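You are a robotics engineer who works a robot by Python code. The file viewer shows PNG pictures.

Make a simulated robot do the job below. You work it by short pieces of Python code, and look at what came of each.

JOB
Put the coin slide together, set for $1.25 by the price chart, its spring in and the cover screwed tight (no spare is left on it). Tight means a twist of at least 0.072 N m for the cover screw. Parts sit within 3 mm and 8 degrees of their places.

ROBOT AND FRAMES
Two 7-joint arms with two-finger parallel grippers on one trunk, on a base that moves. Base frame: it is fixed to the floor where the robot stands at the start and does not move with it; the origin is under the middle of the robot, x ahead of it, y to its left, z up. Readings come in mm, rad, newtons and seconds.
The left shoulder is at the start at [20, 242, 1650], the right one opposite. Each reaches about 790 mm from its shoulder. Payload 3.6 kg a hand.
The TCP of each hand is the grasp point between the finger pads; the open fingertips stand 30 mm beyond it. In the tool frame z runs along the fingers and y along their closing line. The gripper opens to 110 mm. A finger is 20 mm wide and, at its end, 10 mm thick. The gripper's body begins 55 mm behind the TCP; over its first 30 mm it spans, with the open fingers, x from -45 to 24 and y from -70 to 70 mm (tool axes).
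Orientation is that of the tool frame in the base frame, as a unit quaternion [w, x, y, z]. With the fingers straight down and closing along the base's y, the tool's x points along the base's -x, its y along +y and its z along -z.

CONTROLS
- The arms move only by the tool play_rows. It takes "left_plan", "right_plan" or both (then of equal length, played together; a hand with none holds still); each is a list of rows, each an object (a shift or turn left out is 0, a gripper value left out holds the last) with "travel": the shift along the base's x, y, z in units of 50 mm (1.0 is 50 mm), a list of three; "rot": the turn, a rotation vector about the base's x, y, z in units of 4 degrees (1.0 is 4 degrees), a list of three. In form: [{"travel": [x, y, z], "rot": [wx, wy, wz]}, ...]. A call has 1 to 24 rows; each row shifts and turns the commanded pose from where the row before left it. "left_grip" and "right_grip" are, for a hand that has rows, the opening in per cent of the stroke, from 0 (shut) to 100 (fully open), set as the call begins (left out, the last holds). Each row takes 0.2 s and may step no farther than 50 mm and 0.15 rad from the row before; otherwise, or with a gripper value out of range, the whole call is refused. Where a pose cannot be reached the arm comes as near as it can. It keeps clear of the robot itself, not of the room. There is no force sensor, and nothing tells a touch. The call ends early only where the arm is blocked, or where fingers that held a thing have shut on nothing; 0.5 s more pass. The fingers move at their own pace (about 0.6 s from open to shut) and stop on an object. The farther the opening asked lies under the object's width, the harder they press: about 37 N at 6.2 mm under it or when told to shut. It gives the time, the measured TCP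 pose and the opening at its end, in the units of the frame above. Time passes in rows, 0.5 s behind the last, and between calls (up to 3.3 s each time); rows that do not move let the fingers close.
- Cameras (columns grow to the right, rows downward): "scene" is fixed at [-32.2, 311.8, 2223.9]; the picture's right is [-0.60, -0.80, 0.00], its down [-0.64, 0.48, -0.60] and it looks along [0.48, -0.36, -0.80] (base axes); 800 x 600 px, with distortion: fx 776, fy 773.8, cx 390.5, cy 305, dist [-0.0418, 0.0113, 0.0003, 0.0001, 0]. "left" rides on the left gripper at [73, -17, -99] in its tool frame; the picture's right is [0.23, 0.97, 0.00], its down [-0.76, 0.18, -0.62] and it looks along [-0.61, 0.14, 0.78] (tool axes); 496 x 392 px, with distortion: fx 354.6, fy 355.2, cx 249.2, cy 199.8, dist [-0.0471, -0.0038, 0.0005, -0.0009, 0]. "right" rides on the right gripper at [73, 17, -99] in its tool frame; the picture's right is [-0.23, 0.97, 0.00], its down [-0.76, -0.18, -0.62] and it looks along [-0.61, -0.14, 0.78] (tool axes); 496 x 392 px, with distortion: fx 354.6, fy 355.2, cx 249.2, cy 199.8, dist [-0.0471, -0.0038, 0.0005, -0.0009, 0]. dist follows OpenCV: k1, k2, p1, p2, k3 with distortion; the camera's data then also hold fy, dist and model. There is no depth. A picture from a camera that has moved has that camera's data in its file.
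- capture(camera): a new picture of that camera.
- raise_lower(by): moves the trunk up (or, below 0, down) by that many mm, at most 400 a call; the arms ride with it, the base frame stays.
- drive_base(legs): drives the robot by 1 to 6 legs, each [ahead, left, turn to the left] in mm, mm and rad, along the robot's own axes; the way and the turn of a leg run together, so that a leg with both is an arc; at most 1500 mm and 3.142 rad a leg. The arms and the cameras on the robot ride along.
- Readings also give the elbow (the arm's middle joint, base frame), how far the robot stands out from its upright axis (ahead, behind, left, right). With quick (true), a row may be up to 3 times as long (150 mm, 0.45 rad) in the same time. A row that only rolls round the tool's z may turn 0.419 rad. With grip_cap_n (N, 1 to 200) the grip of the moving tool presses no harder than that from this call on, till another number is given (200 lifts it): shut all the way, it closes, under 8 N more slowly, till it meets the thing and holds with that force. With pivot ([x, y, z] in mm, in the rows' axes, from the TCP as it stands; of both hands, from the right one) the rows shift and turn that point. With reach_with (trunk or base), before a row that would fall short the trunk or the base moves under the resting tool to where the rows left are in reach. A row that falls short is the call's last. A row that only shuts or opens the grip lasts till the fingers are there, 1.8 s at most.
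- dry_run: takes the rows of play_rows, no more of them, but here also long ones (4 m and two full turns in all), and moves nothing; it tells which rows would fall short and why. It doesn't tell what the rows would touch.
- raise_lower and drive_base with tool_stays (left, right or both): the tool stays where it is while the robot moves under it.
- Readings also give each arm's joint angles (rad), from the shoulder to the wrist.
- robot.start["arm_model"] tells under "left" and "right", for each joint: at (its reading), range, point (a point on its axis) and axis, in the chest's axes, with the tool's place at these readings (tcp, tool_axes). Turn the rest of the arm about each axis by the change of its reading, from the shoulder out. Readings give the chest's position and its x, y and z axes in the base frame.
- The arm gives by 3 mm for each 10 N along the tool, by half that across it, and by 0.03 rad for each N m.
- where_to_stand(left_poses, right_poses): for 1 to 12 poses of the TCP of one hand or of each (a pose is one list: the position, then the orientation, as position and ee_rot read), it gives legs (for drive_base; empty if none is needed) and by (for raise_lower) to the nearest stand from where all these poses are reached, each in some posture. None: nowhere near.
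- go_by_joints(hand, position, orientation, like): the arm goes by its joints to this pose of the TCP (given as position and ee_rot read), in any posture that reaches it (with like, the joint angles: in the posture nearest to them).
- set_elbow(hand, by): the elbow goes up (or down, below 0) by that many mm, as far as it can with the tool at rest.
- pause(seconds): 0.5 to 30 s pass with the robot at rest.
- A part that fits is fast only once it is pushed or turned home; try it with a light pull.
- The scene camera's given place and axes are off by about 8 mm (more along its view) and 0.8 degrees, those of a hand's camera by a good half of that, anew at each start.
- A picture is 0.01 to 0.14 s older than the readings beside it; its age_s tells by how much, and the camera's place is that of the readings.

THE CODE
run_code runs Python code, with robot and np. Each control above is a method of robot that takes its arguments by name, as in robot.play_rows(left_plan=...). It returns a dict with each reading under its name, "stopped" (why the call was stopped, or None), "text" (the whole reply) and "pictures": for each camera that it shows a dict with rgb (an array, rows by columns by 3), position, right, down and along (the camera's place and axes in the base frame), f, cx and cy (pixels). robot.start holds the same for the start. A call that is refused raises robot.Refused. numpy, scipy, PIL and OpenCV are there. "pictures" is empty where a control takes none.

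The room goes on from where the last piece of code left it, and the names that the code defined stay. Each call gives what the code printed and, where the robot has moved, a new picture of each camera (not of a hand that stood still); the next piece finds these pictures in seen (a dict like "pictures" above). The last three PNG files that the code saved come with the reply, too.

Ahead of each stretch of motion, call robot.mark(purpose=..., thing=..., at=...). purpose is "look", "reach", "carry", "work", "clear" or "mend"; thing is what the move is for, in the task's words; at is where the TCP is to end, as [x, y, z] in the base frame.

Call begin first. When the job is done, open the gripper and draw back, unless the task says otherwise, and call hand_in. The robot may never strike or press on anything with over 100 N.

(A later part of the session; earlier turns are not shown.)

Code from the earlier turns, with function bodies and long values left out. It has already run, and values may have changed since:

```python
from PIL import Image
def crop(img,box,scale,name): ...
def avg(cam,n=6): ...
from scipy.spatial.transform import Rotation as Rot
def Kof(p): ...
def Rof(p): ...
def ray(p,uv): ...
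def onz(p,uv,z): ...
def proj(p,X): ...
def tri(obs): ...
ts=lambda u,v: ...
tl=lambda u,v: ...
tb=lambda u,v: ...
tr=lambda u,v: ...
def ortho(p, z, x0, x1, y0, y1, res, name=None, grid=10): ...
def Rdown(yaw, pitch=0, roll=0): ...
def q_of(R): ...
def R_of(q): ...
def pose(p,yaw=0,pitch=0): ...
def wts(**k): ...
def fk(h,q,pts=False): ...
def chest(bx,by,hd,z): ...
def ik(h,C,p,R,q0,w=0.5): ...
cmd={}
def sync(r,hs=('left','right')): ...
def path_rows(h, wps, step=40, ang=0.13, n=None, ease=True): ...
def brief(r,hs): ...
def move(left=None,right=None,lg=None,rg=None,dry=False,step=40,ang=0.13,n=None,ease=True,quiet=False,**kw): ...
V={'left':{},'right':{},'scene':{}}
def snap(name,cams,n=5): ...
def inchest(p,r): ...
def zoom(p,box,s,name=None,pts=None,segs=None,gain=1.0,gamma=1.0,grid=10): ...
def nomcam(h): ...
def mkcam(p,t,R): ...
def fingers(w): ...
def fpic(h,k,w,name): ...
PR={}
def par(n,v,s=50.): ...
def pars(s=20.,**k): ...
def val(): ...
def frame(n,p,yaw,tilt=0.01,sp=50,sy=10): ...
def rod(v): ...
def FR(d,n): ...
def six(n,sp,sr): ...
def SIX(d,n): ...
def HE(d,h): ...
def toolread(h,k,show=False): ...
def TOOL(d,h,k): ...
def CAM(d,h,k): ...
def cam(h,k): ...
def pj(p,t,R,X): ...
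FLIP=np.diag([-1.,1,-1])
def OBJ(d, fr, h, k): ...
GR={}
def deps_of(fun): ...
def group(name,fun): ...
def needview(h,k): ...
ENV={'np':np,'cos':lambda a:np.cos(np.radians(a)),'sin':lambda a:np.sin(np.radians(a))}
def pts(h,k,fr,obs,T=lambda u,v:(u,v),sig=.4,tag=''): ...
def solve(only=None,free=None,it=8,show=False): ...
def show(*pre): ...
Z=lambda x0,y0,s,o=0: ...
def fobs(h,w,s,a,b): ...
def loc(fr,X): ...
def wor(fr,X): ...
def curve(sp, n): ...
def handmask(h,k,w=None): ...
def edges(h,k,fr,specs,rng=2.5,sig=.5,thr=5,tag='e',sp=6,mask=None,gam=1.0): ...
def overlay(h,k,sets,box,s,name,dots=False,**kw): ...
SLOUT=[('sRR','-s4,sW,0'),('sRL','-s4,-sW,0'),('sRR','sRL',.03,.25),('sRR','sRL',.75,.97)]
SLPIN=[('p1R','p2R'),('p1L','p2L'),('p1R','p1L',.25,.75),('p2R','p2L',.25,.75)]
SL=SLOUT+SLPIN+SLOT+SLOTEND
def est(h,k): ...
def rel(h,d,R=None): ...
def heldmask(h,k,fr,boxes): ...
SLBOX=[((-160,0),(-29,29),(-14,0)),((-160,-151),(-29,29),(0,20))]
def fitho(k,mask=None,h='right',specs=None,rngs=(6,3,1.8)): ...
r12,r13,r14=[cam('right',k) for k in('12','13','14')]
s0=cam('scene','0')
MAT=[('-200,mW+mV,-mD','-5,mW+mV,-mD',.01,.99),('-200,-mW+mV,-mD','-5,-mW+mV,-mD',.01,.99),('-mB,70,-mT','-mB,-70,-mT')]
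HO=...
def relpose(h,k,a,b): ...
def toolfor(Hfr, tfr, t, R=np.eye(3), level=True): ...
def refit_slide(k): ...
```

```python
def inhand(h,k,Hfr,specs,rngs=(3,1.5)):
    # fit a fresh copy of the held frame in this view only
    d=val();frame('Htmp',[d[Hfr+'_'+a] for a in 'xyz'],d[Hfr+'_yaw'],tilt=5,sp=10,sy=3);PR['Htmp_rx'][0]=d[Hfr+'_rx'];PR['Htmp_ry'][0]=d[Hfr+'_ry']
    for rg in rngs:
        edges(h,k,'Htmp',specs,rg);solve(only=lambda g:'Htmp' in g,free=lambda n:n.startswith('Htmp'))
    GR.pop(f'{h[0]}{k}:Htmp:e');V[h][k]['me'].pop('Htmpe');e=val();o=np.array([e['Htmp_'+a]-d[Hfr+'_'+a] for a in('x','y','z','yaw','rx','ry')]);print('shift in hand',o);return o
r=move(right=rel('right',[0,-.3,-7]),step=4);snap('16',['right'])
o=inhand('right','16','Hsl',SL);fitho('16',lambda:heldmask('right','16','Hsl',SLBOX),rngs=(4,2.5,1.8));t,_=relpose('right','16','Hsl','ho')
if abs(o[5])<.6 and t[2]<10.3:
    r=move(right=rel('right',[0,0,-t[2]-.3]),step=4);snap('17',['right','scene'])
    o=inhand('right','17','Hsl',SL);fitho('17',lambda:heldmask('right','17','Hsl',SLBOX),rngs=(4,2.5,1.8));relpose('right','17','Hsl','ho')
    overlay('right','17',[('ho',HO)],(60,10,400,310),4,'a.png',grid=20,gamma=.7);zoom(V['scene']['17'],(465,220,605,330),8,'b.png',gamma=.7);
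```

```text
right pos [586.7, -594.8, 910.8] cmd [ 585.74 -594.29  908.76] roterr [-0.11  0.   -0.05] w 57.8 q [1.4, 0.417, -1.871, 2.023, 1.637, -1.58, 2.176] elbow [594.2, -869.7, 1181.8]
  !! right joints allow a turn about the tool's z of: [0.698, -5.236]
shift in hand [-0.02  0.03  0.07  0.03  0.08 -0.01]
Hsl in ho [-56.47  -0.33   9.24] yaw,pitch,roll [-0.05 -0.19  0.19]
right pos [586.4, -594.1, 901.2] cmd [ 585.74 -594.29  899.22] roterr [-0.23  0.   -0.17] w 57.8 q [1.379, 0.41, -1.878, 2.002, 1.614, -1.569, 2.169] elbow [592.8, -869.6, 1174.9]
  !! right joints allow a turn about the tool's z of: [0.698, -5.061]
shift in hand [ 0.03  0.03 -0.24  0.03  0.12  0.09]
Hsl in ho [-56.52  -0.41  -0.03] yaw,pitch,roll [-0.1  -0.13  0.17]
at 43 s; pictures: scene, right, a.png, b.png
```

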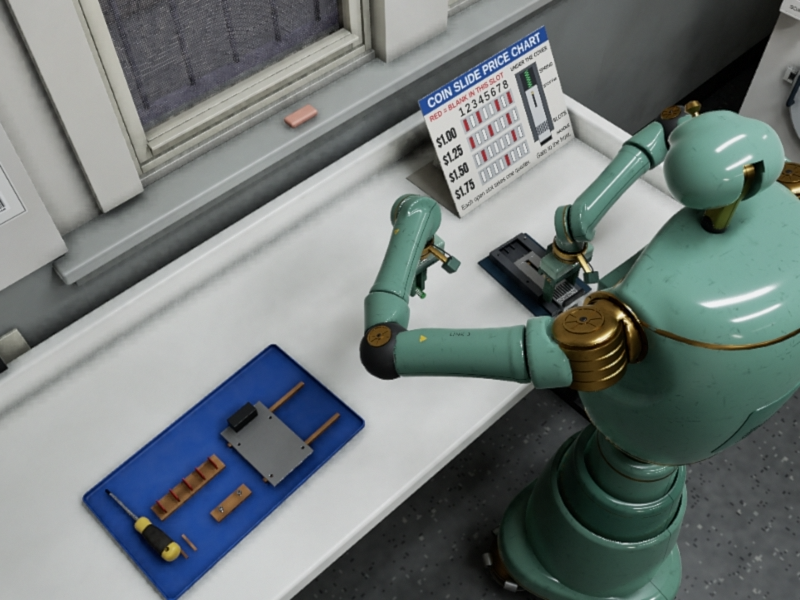

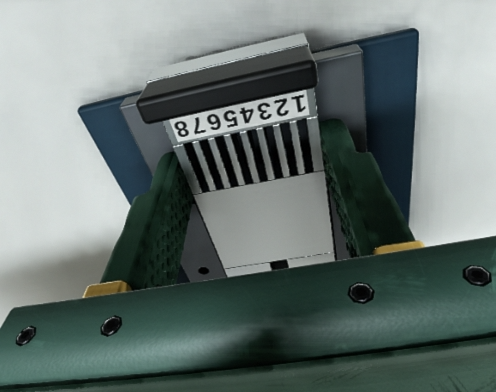

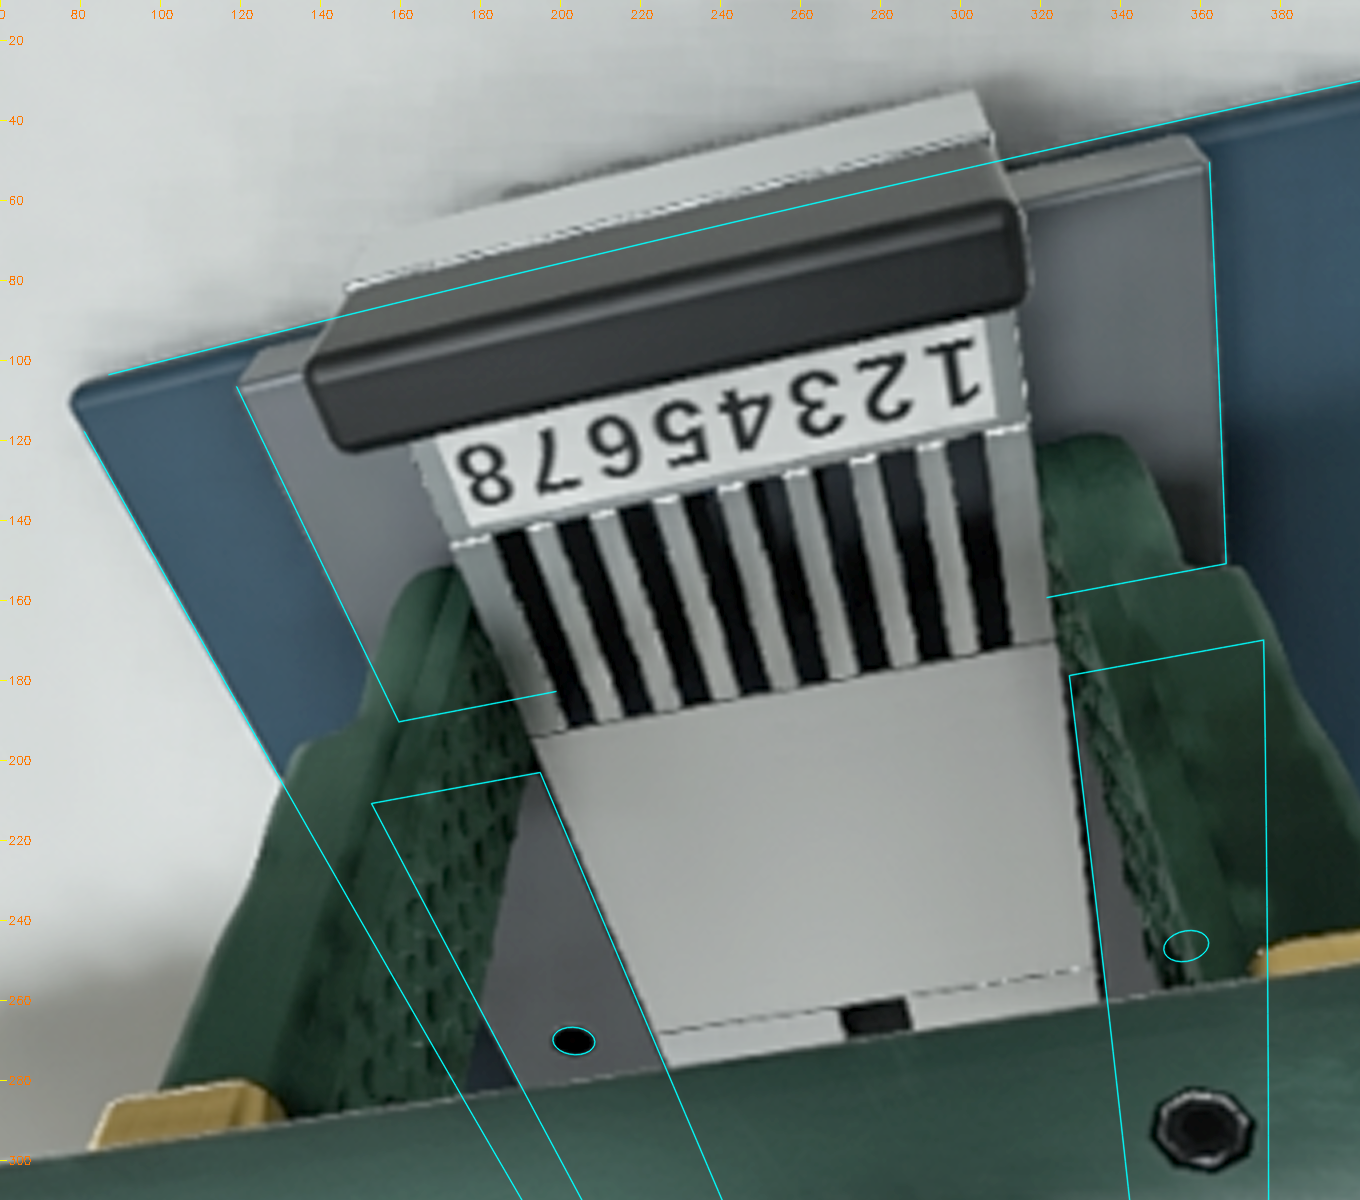

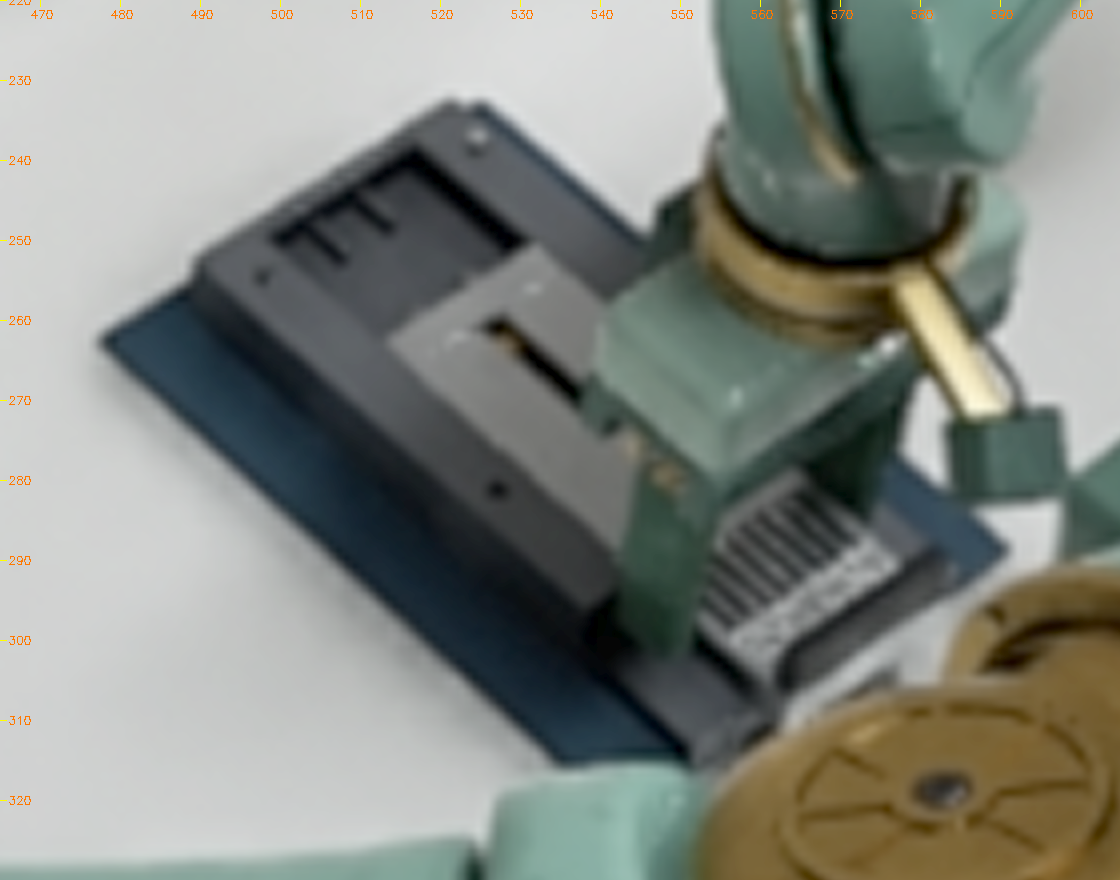

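```python
robot.mark(purpose='work',thing='slide, drawn to its stop pin',at=(cmd['right'][0]+[-5,0,-.8]).tolist())
r=move(right=rel('right',[-5,.3,-.8]),step=2.5);snap('18',['right','scene'])
o=inhand('right','18','Hsl',SL);fitho('18',lambda:heldmask('right','18','Hsl',SLBOX),rngs=(4,2.5,1.8));relpose('right','18','Hsl','ho')
overlay('right','18',[('ho',HO)],(60,10,400,310),4,'a.png',grid=20,gamma=.7);zoom(V['scene']['18'],(465,220,605,330),8,'b.png',gamma=.7);
```

```text
right pos [581.7, -593.9, 899.8] cmd [ 580.74 -593.99  898.42] roterr [-0.23 -0.11 -0.17] w 57.8 q [1.379, 0.41, -1.883, 2.016, 1.607, -1.573, 2.185] elbow [592.8, -869.6, 1174.9]
  !! right joints allow a turn about the tool's z of: [0.698, -5.061]
shift in hand [ 0.08  0.05 -0.39  0.04  0.07  0.14]
Hsl in ho [-60.77  -0.4    0.11] yaw,pitch,roll [-0.07 -0.3   0.14]
at 44 s; pictures: scene, right, a.png, b.png
```

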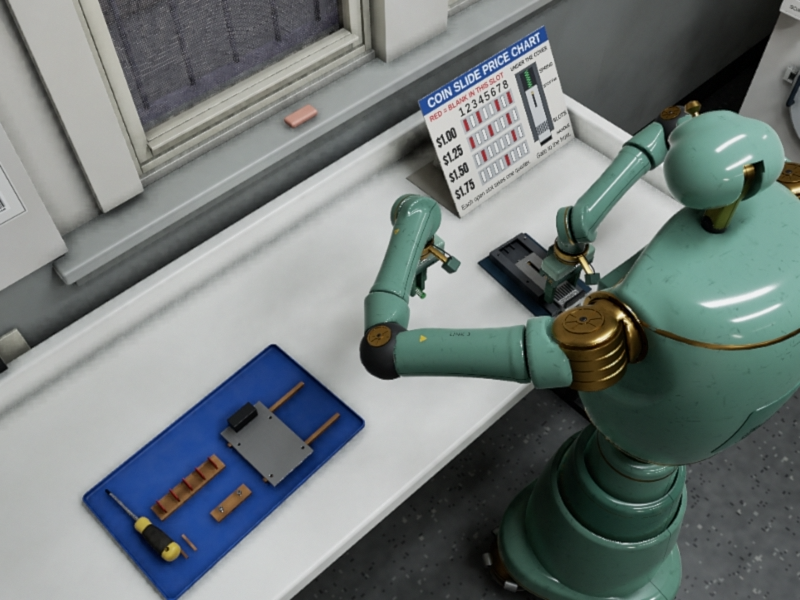

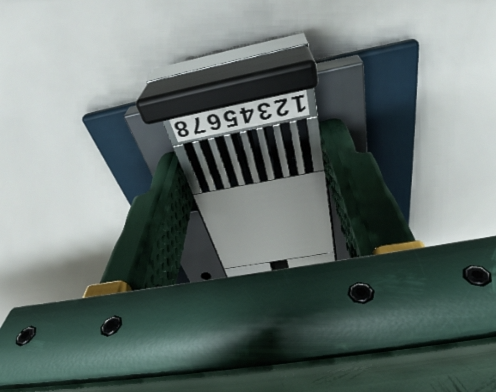

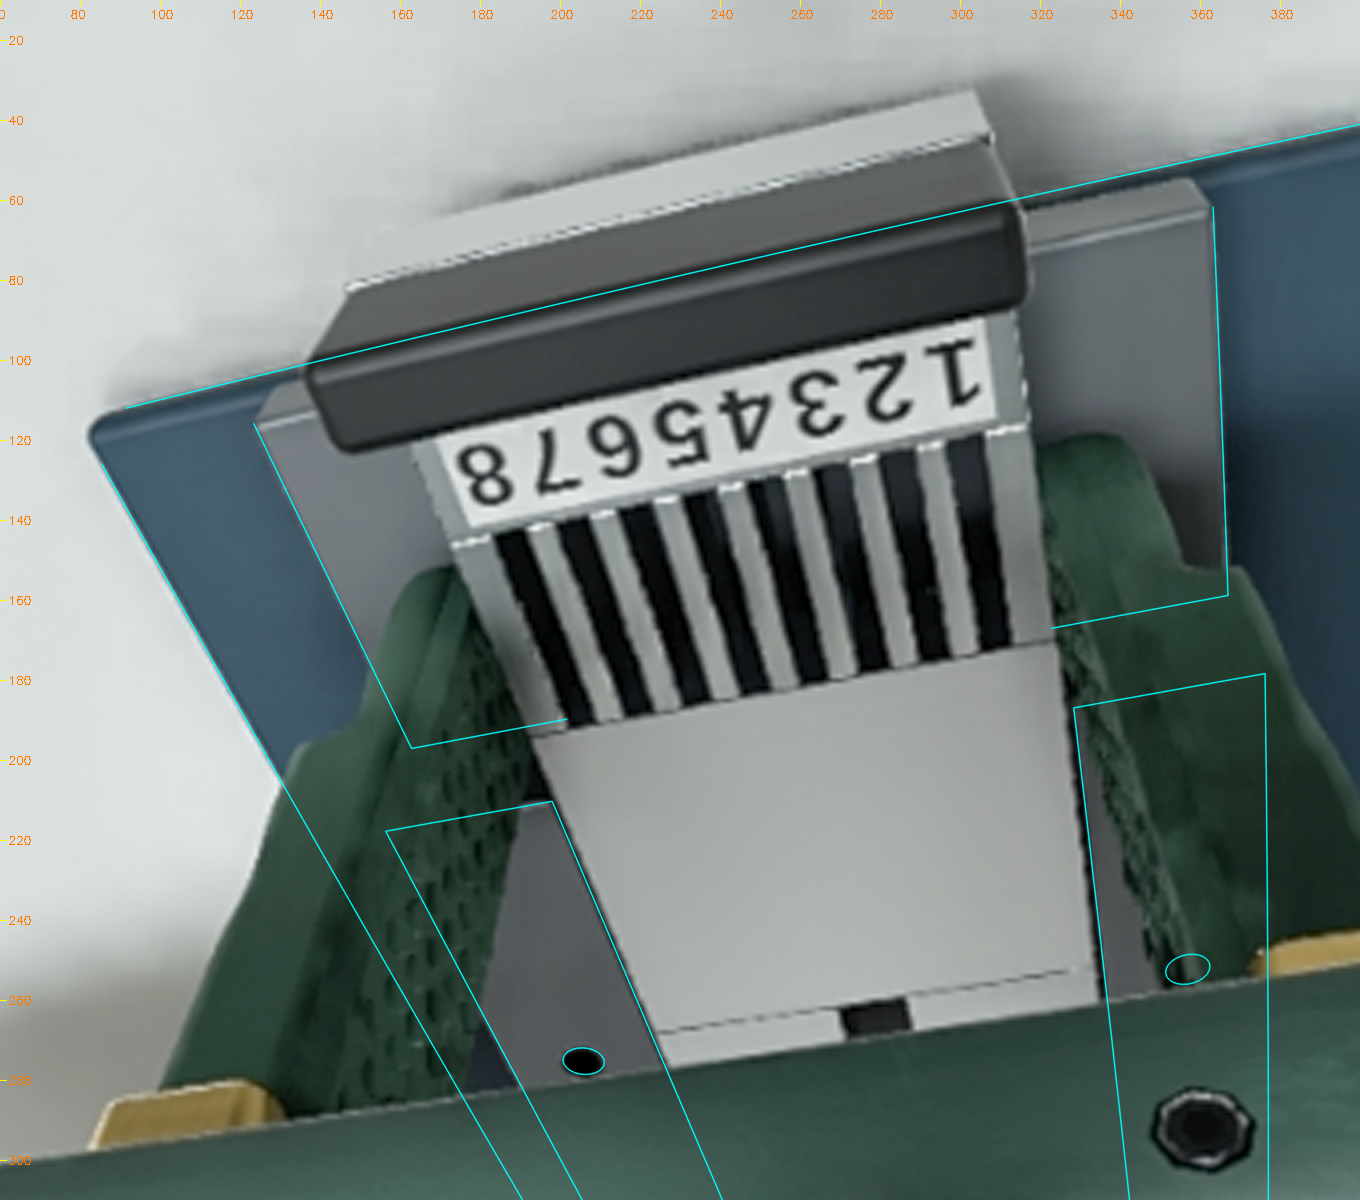

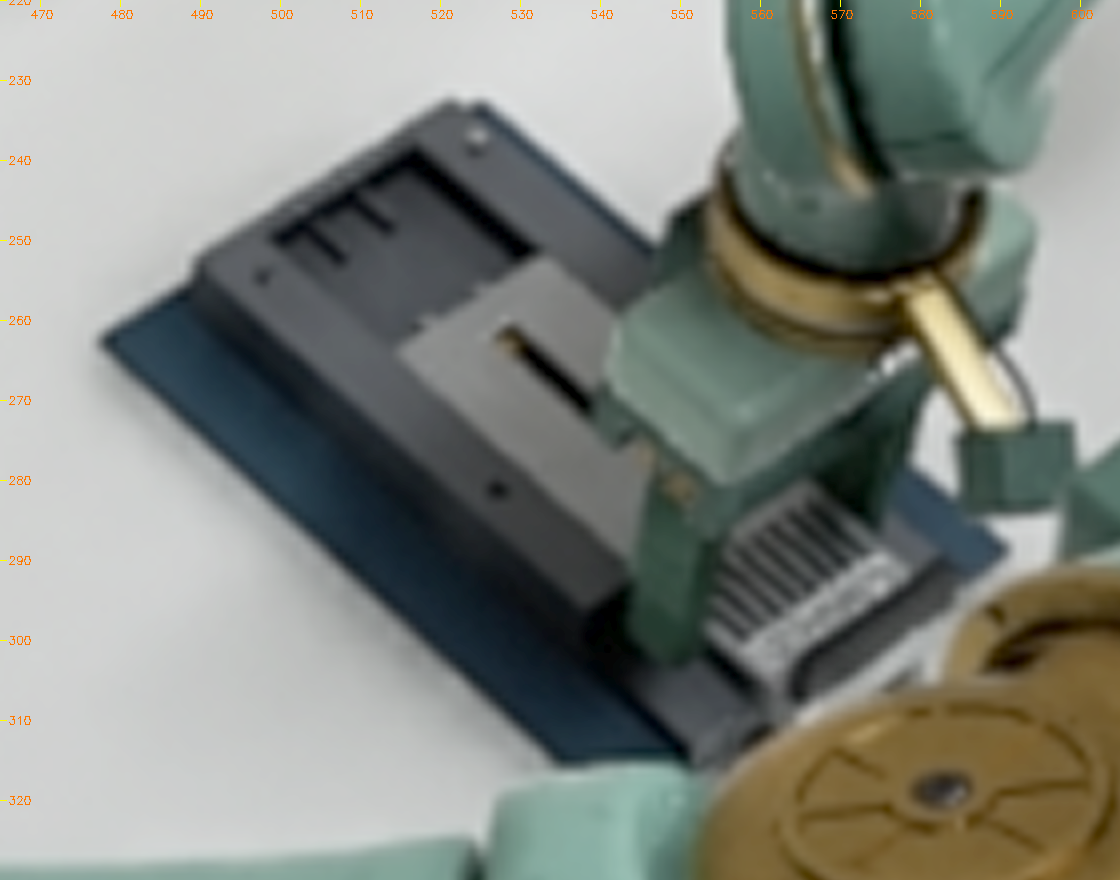

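```python
r=move(right=rel('right',[-1.3,0,0]),step=2.5);snap('19',['right','scene'])
o=inhand('right','19','Hsl',SL);fitho('19',lambda:heldmask('right','19','Hsl',SLBOX),rngs=(4,2.5,1.8));relpose('right','19','Hsl','ho')
Image.fromarray(np.hstack([zoom(V['right'][k],(330,30,430,110),6,gamma=.7) for k in('18','19')])).save('a.png')
```

```text
right pos [581.7, -593.9, 899.8] cmd [ 579.44 -593.99  898.42] roterr [-0.23 -0.11 -0.17] w 57.8 q [1.379, 0.41, -1.885, 2.019, 1.606, -1.573, 2.189] elbow [592.8, -869.6, 1174.9]
  !! right joints allow a turn about the tool's z of: [0.698, -5.061]
shift in hand [ 0.06  0.03 -0.36  0.03  0.11  0.14]
Hsl in ho [-60.77  -0.4    0.15] yaw,pitch,roll [-0.07 -0.33  0.16]
at 45 s; pictures: scene, a.png
```

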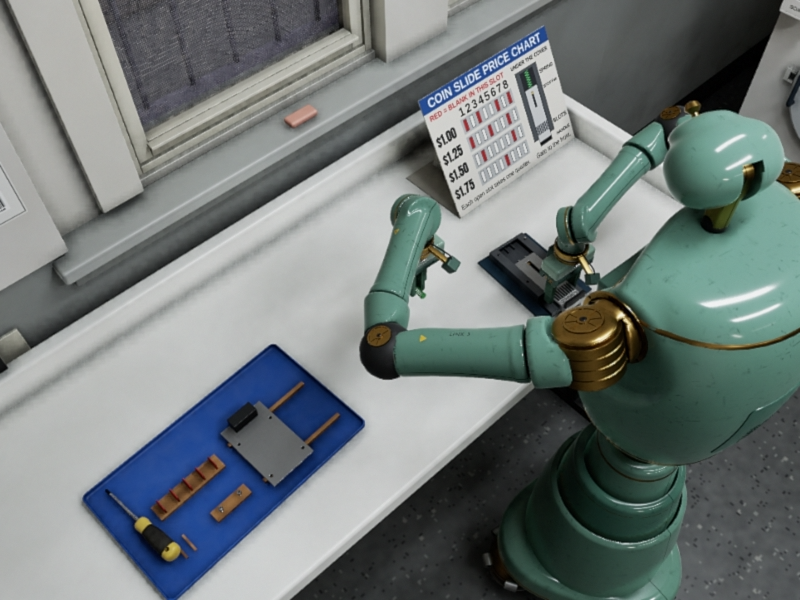

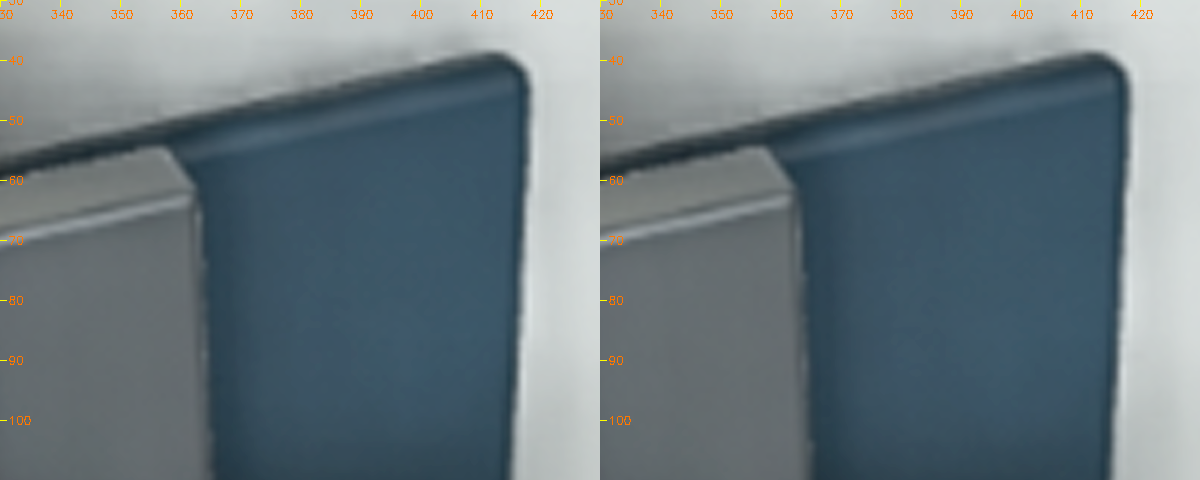

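```python
for g in list(GR):
    if g.startswith(('r18','r19')): GR.pop(g)
robot.mark(purpose='clear',thing='slide',at=[630,-800,1000])
r=move(right=rel('right',[1.5,0,0]),rg=76,n=2,quiet=True)
r=move(right=rel('right',[0,0,50]),step=25,quiet=True);snap('20',['right'])
robot.mark(purpose='carry',thing='spring',at=wor('ho',[-34.5,0,17]).tolist())
LW=[([724,-530,960],Rdown(-.56))];RW=[([610,-700,990],None),([640,-810,1000],Rdown(9))]
move(left=LW+[([724,-596,930],None),([724,-596,896],None)],right=RW,dry=True)
r=move(left=LW,right=RW,rg=20);snap('21',['left','right'])
zoom(V['left']['21'],(0,0,300,290),5,'a.png',gamma=.6);
```

```text
10 every row is in reach
left pos [725.5, -529.6, 959.4] cmd [ 724. -530.  960.] roterr [-0.23  0.    0.1 ] w 13.1 q [1.258, 0.147, -1.391, 1.396, 1.806, -1.965, 1.831] elbow [595.2, -271.0, 1150.2]
right pos [640.1, -809.7, 1002.2] cmd [ 640. -810. 1000.] roterr [ 0.03 -0.34 -0.28] w 19.8 q [1.583, 1.117, -1.745, 2.14, 1.908, -1.656, 1.396] elbow [474.6, -1040.5, 1245.1]
  !! left joints allow a turn about the tool's z of: [4.887, -1.222]
  !! right joints allow a turn about the tool's z of: [1.571, -4.538]
at 49 s; pictures: scene, right, left, a.png
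```

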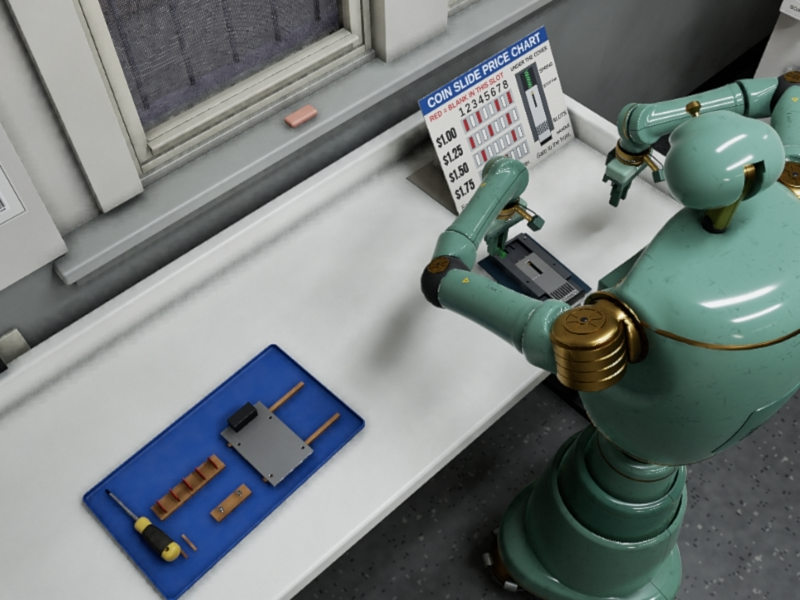

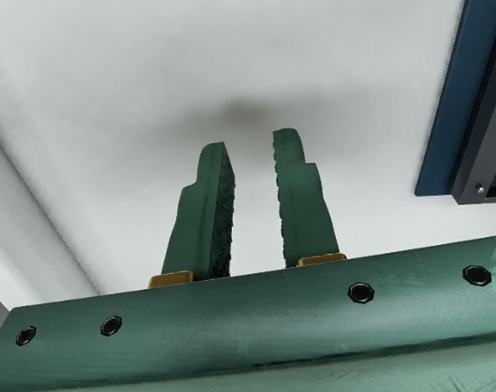

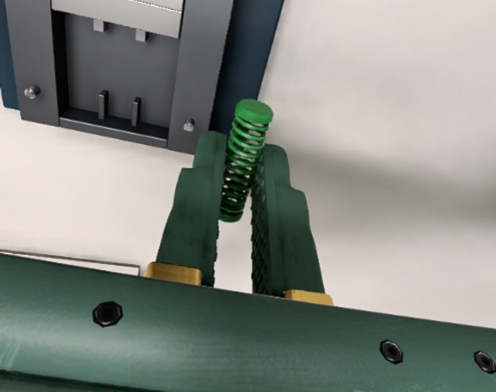

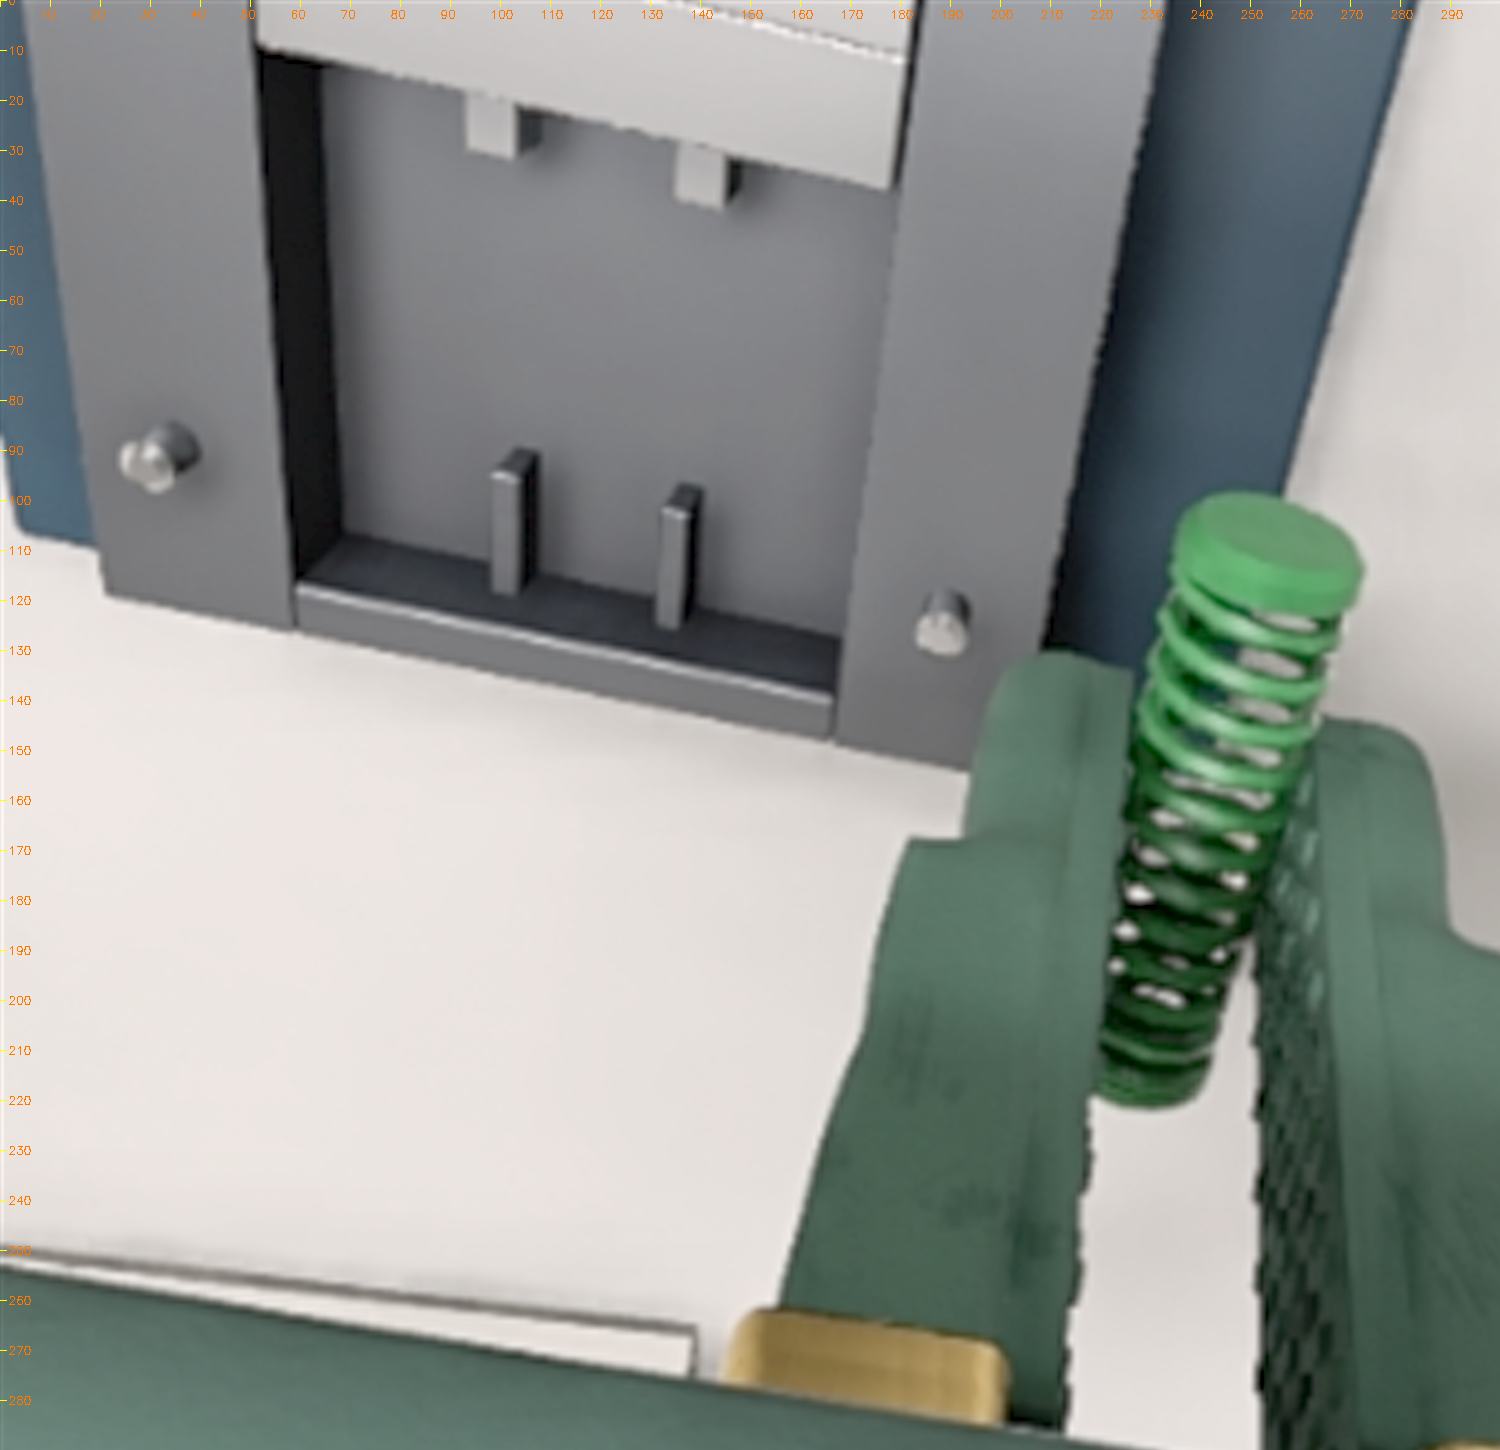

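```python
_curve=curve
def curve(sp,n):
    if sp[0]=='circ' and len(sp)>5:   # circle about x; angle from +z toward +y
        c=compile(f'(({sp[1]}),{sp[2]})','','eval');a=np.radians(np.linspace(sp[3],sp[4],n));U=np.c_[0*a,np.sin(a),np.cos(a)]
        def f(d):
            o,r=eval(c,ENV,d);return np.array(o,float)+r*U
        return f
    return _curve(sp,n)
T=Z(0,0,5)
frame('sl2',wor('ho',[-60.8,-.4,-.5]),-.6)
par('hRW',6,3)
pts('left','21','ho',{'oRR':(105,595),'iRR':(296,581),'iRL':(838,699),'-hRW,-hI,-hD':(343,531),'0,hI,0':(832,743),'0,-hI,0':(298,631)},T)
pts('left','21','sl2',dict(sRL=(256,45),sRR=(890,192)),T)
solve()
HO2=HO+[('iRL','iRR'),('-hRW,-hI,-hD','-hRW,-13,-hD'),('-hRW,13,-hD','-hRW,25,-hD'),('-hRW,-hI,-hD','-50,-hI,-hD')]
HO3=[s for s in HO2 if s not in(('iFL','iRL'),('iFR','iRR'))]+[('-55,hI,0','iRL'),('-55,-hI,0','iRR')]
fitho('20',lambda:heldmask('right','20','sl2',SLBOX),rngs=(4,2.5,1.8))
for rg in(2.5,1.6):
    edges('right','20','sl2',SL,rg);edges('left','21','ho',HO3,rg,thr=2);edges('left','21','sl2',SLOUT,rg);edges('right','21','ho',[('oFR','oRR'),('oRL','oRR')]+MAT[1:2],rg+1,thr=2);solve()
show('ho_','hI','hD','hRW','vl21','heleft');relpose('left','21','sl2','ho')
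l21=cam('left','21');hz=PR['ho_z'][0]
for n,q,z in[('rib base',(516,448),-15),('rib base',(541,452),-15),('rib2 base',(678,482),-15),('rib2 base',(704,488),-15),('ribtop',(494,468),-7),('ribtop',(521,473),-7),('ribtop end',(494,592),-7),('ear',(466,151),-7),('ear',(517,160),-7),('ear',(676,200),-7),('ear',(724,210),-7),('dowel',(175,449),0),('dowel',(947,613),0)]:
    print(n,loc('ho',onz(l21,T(*q),hz+z)))
frame('spr',[789.6,228,859],-104);frame('Hsp',[0,0,-25],0,tilt=2,sp=5,sy=2);par('Hsp_rx',0,.01);par('spL',25.5,2);par('spR',7,.5)
SPR=[('circ','-spL,0,0','spR',100,260,'x'),('circ','spL,0,0','spR',-70,70,'x'),('circ','-spL+3,0,0','spR',-80,80,'x')]
def edges_nomask(*a,**k):
    global handmask
    hm=handmask;handmask=lambda h,k,w=None:np.zeros(V[h][k]['rgb'].shape[:2],np.uint8)
    try: edges(*a,**k)
    finally: handmask=hm
for rg in(4,2.5,1.6):
    for k in '5678': edges_nomask('left',k,'spr',SPR[:2] if k!='6' else SPR[:1],rg)
    edges_nomask('left','21','Hsp',SPR[:2],rg);edges_nomask('left','10','Hsp',SPR[:2],rg)
    group('link_sp',lambda d:(OBJ(d,'Hsp','left','8')[0]-FR(d,'spr')[0])/np.array([1,.5,.5]))
    solve()
show('spr','Hsp','spL','spR','vl8')
Image.fromarray(np.hstack([overlay('left','21',[('Hsp',SPR)],(205,90,285,230),7,None,gamma=.7),overlay('left','7',[('spr',SPR)],(210,50,290,190),7,None,gamma=.7),overlay('left','3',[('spr',SPR)],(135,110,215,250),7,None,gamma=.7)])).save('b.png')
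overlay('left','21',[('ho',HO3),('sl2',SLOUT)],(0,0,300,200),5,'a.png',gamma=.6);
```

```text
ho_x=757.62±0.33  ho_y=-595.68±0.32  ho_z=880.48±0.52  ho_yaw=-0.52±0.07
hI=29.63±0.05
hD=15.37±0.11
hRW=6.03±0.09
vl21_x=0.30±0.36  vl21_rx=0.20±0.09  vl21_y=-0.26±0.33  vl21_ry=-0.03±0.11  vl21_z=-0.14±0.36  vl21_rz=-0.07±0.08
heleft_x=2.46±0.32  heleft_rx=-0.06±0.08  heleft_y=1.86±0.27  heleft_ry=0.76±0.10  heleft_z=2.58±0.47  heleft_rz=-0.82±0.07
sl2 in ho [-60.36  -0.48  -0.67] yaw,pitch,roll [-0.12  0.    0.  ]
rib base [-20.09 -10.35 -15.  ]
rib base [-20.25  -7.62 -15.  ]
rib2 base [-20.23   7.47 -15.  ]
rib2 base [-20.19  10.36 -15.  ]
ribtop [-20.99 -10.12  -7.  ]
ribtop [-21.08  -7.27  -7.  ]
ribtop end [ -6.25 -10.18  -7.  ]
ear [-53.05 -12.82  -7.  ]
ear [-53.31  -7.95  -7.  ]
ear [-53.02   7.37  -7.  ]
ear [-53.14  12.03  -7.  ]
dowel [-19.   -40.28  -0.  ]
dowel [-19.01  39.93   0.  ]
spr_x=788.62±0.34  spr_y=228.91±0.60  spr_z=861.08±1.33  spr_yaw=-104.42±0.27
Hsp_x=-1.61±0.67  Hsp_y=-0.16±0.18  Hsp_z=-22.63±1.17  Hsp_yaw=0.39±0.29  Hsp_ry=-0.13±0.73
spL=24.99±0.20
spR=6.29±0.14
vl8_x=-0.22±0.36  vl8_rx=-0.01±0.12  vl8_y=-0.48±0.38  vl8_ry=0.00±0.12  vl8_z=-0.11±0.51  vl8_rz=0.01±0.12
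at 49 s; pictures: b.png, a.png
```

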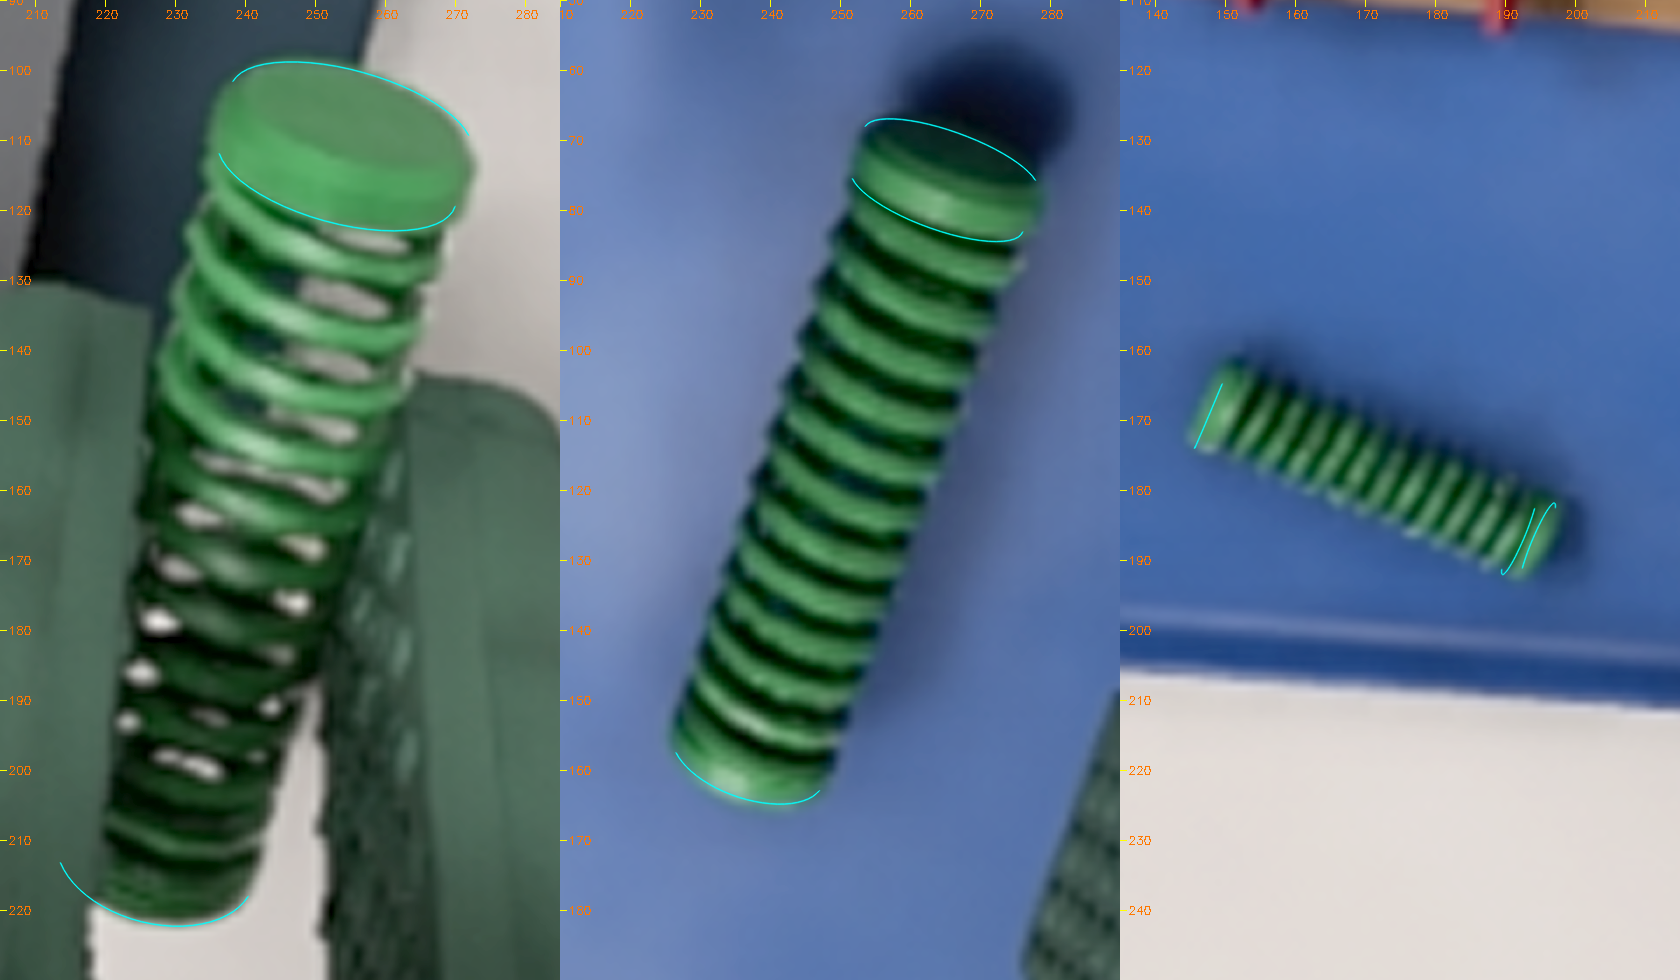

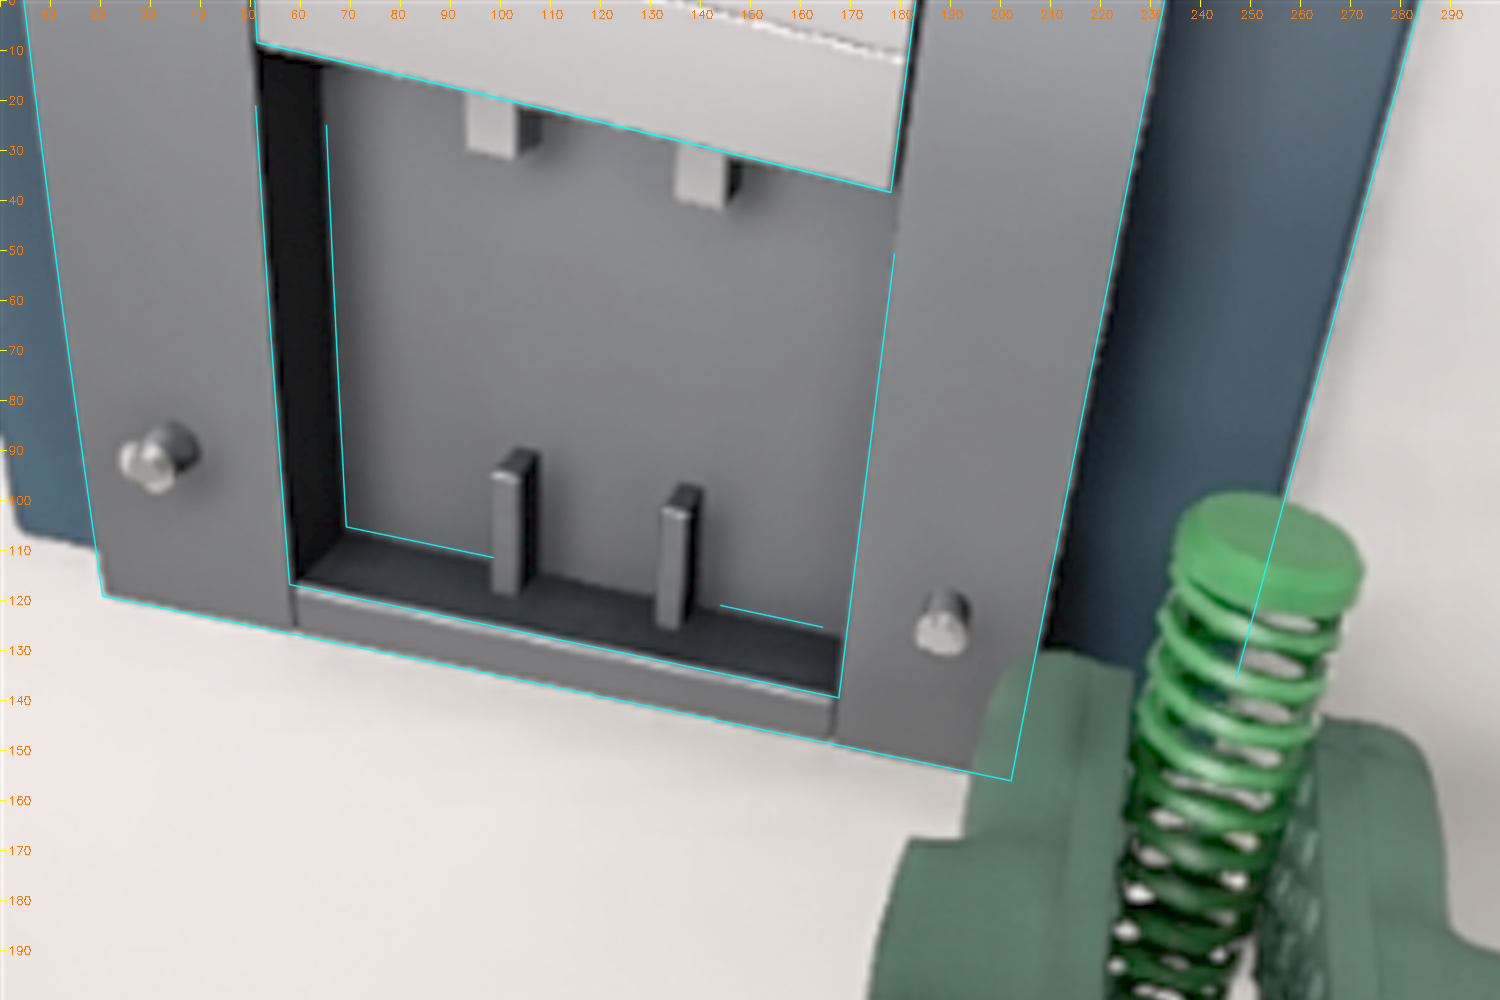

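```python
print(PR['blk_z'][0],PR['rack_z'][0],PR['cov_z'][0])
par('spr_z',PR['cov_z'][0]-14+6.5,.4);solve();show('Hsp','spL','spR');par('Hsp_yaw',0,.1);par('Hsp_ry',0,.1);solve();show('Hsp','spL','spR')
est('left','21')
p,R=toolfor('Hsp','ho',[-33.4,-.2,10])
r=move(left=[(p+[0,0,18],R),(p,R)],step=22);snap('22',['left','scene'])
SPBOX=[((-27,27),(-7,7),(-7,7))]
def refit_spring(k):
    mk=lambda:heldmask('left',k,'Hsp',SPBOX)
    fitho(k,mk,'left',HO3);edges('left',k,'sl2',SLOUT+SLPIN,2,mask=mk());solve();relpose('left',k,'Hsp','ho');relpose('left',k,'tool','ho');relpose('left',k,'sl2','ho')
    overlay('left',k,[('ho',HO3),('sl2',SLOUT+SLPIN)],(80,10,420,310),4,'a.png',gamma=.6)
refit_spring('22')
```

```text
858.7915603764095 859.7157754591827 865.5734634481347
Hsp_x=-0.36±0.38  Hsp_y=0.09±0.14  Hsp_z=-24.79±0.65  Hsp_yaw=0.33±0.29  Hsp_ry=-0.22±0.74
spL=25.36±0.13
spR=6.42±0.12
Hsp_x=-0.43±0.32  Hsp_y=0.07±0.13  Hsp_z=-24.67±0.49  Hsp_yaw=0.04±0.09  Hsp_ry=-0.01±0.10
spL=25.30±0.12
spR=6.52±0.11
left est [ 725.4 -530.1  959.9] [-0.55  0.02  0.03]
left pos [724.8, -595.0, 913.0] cmd [ 724.67 -595.67  914.94] roterr [-0.23  0.12 -0.01] w 13.1 q [1.192, -0.082, -1.417, 1.1, 1.656, -1.84, 1.721] elbow [586.0, -341.1, 1132.9]
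  !! left joints allow a turn about the tool's z of: [4.712, -1.222]
Hsp in ho [-34.38   0.73   8.52] yaw,pitch,roll [-0.    0.05 -0.4 ]
tool in ho [-33.91   0.79  33.18] yaw,pitch,roll [-0.03  0.06 -0.4 ]
sl2 in ho [-60.26  -0.49  -0.95] yaw,pitch,roll [-0.1  0.   0. ]
at 50 s; pictures: scene, left, a.png
```

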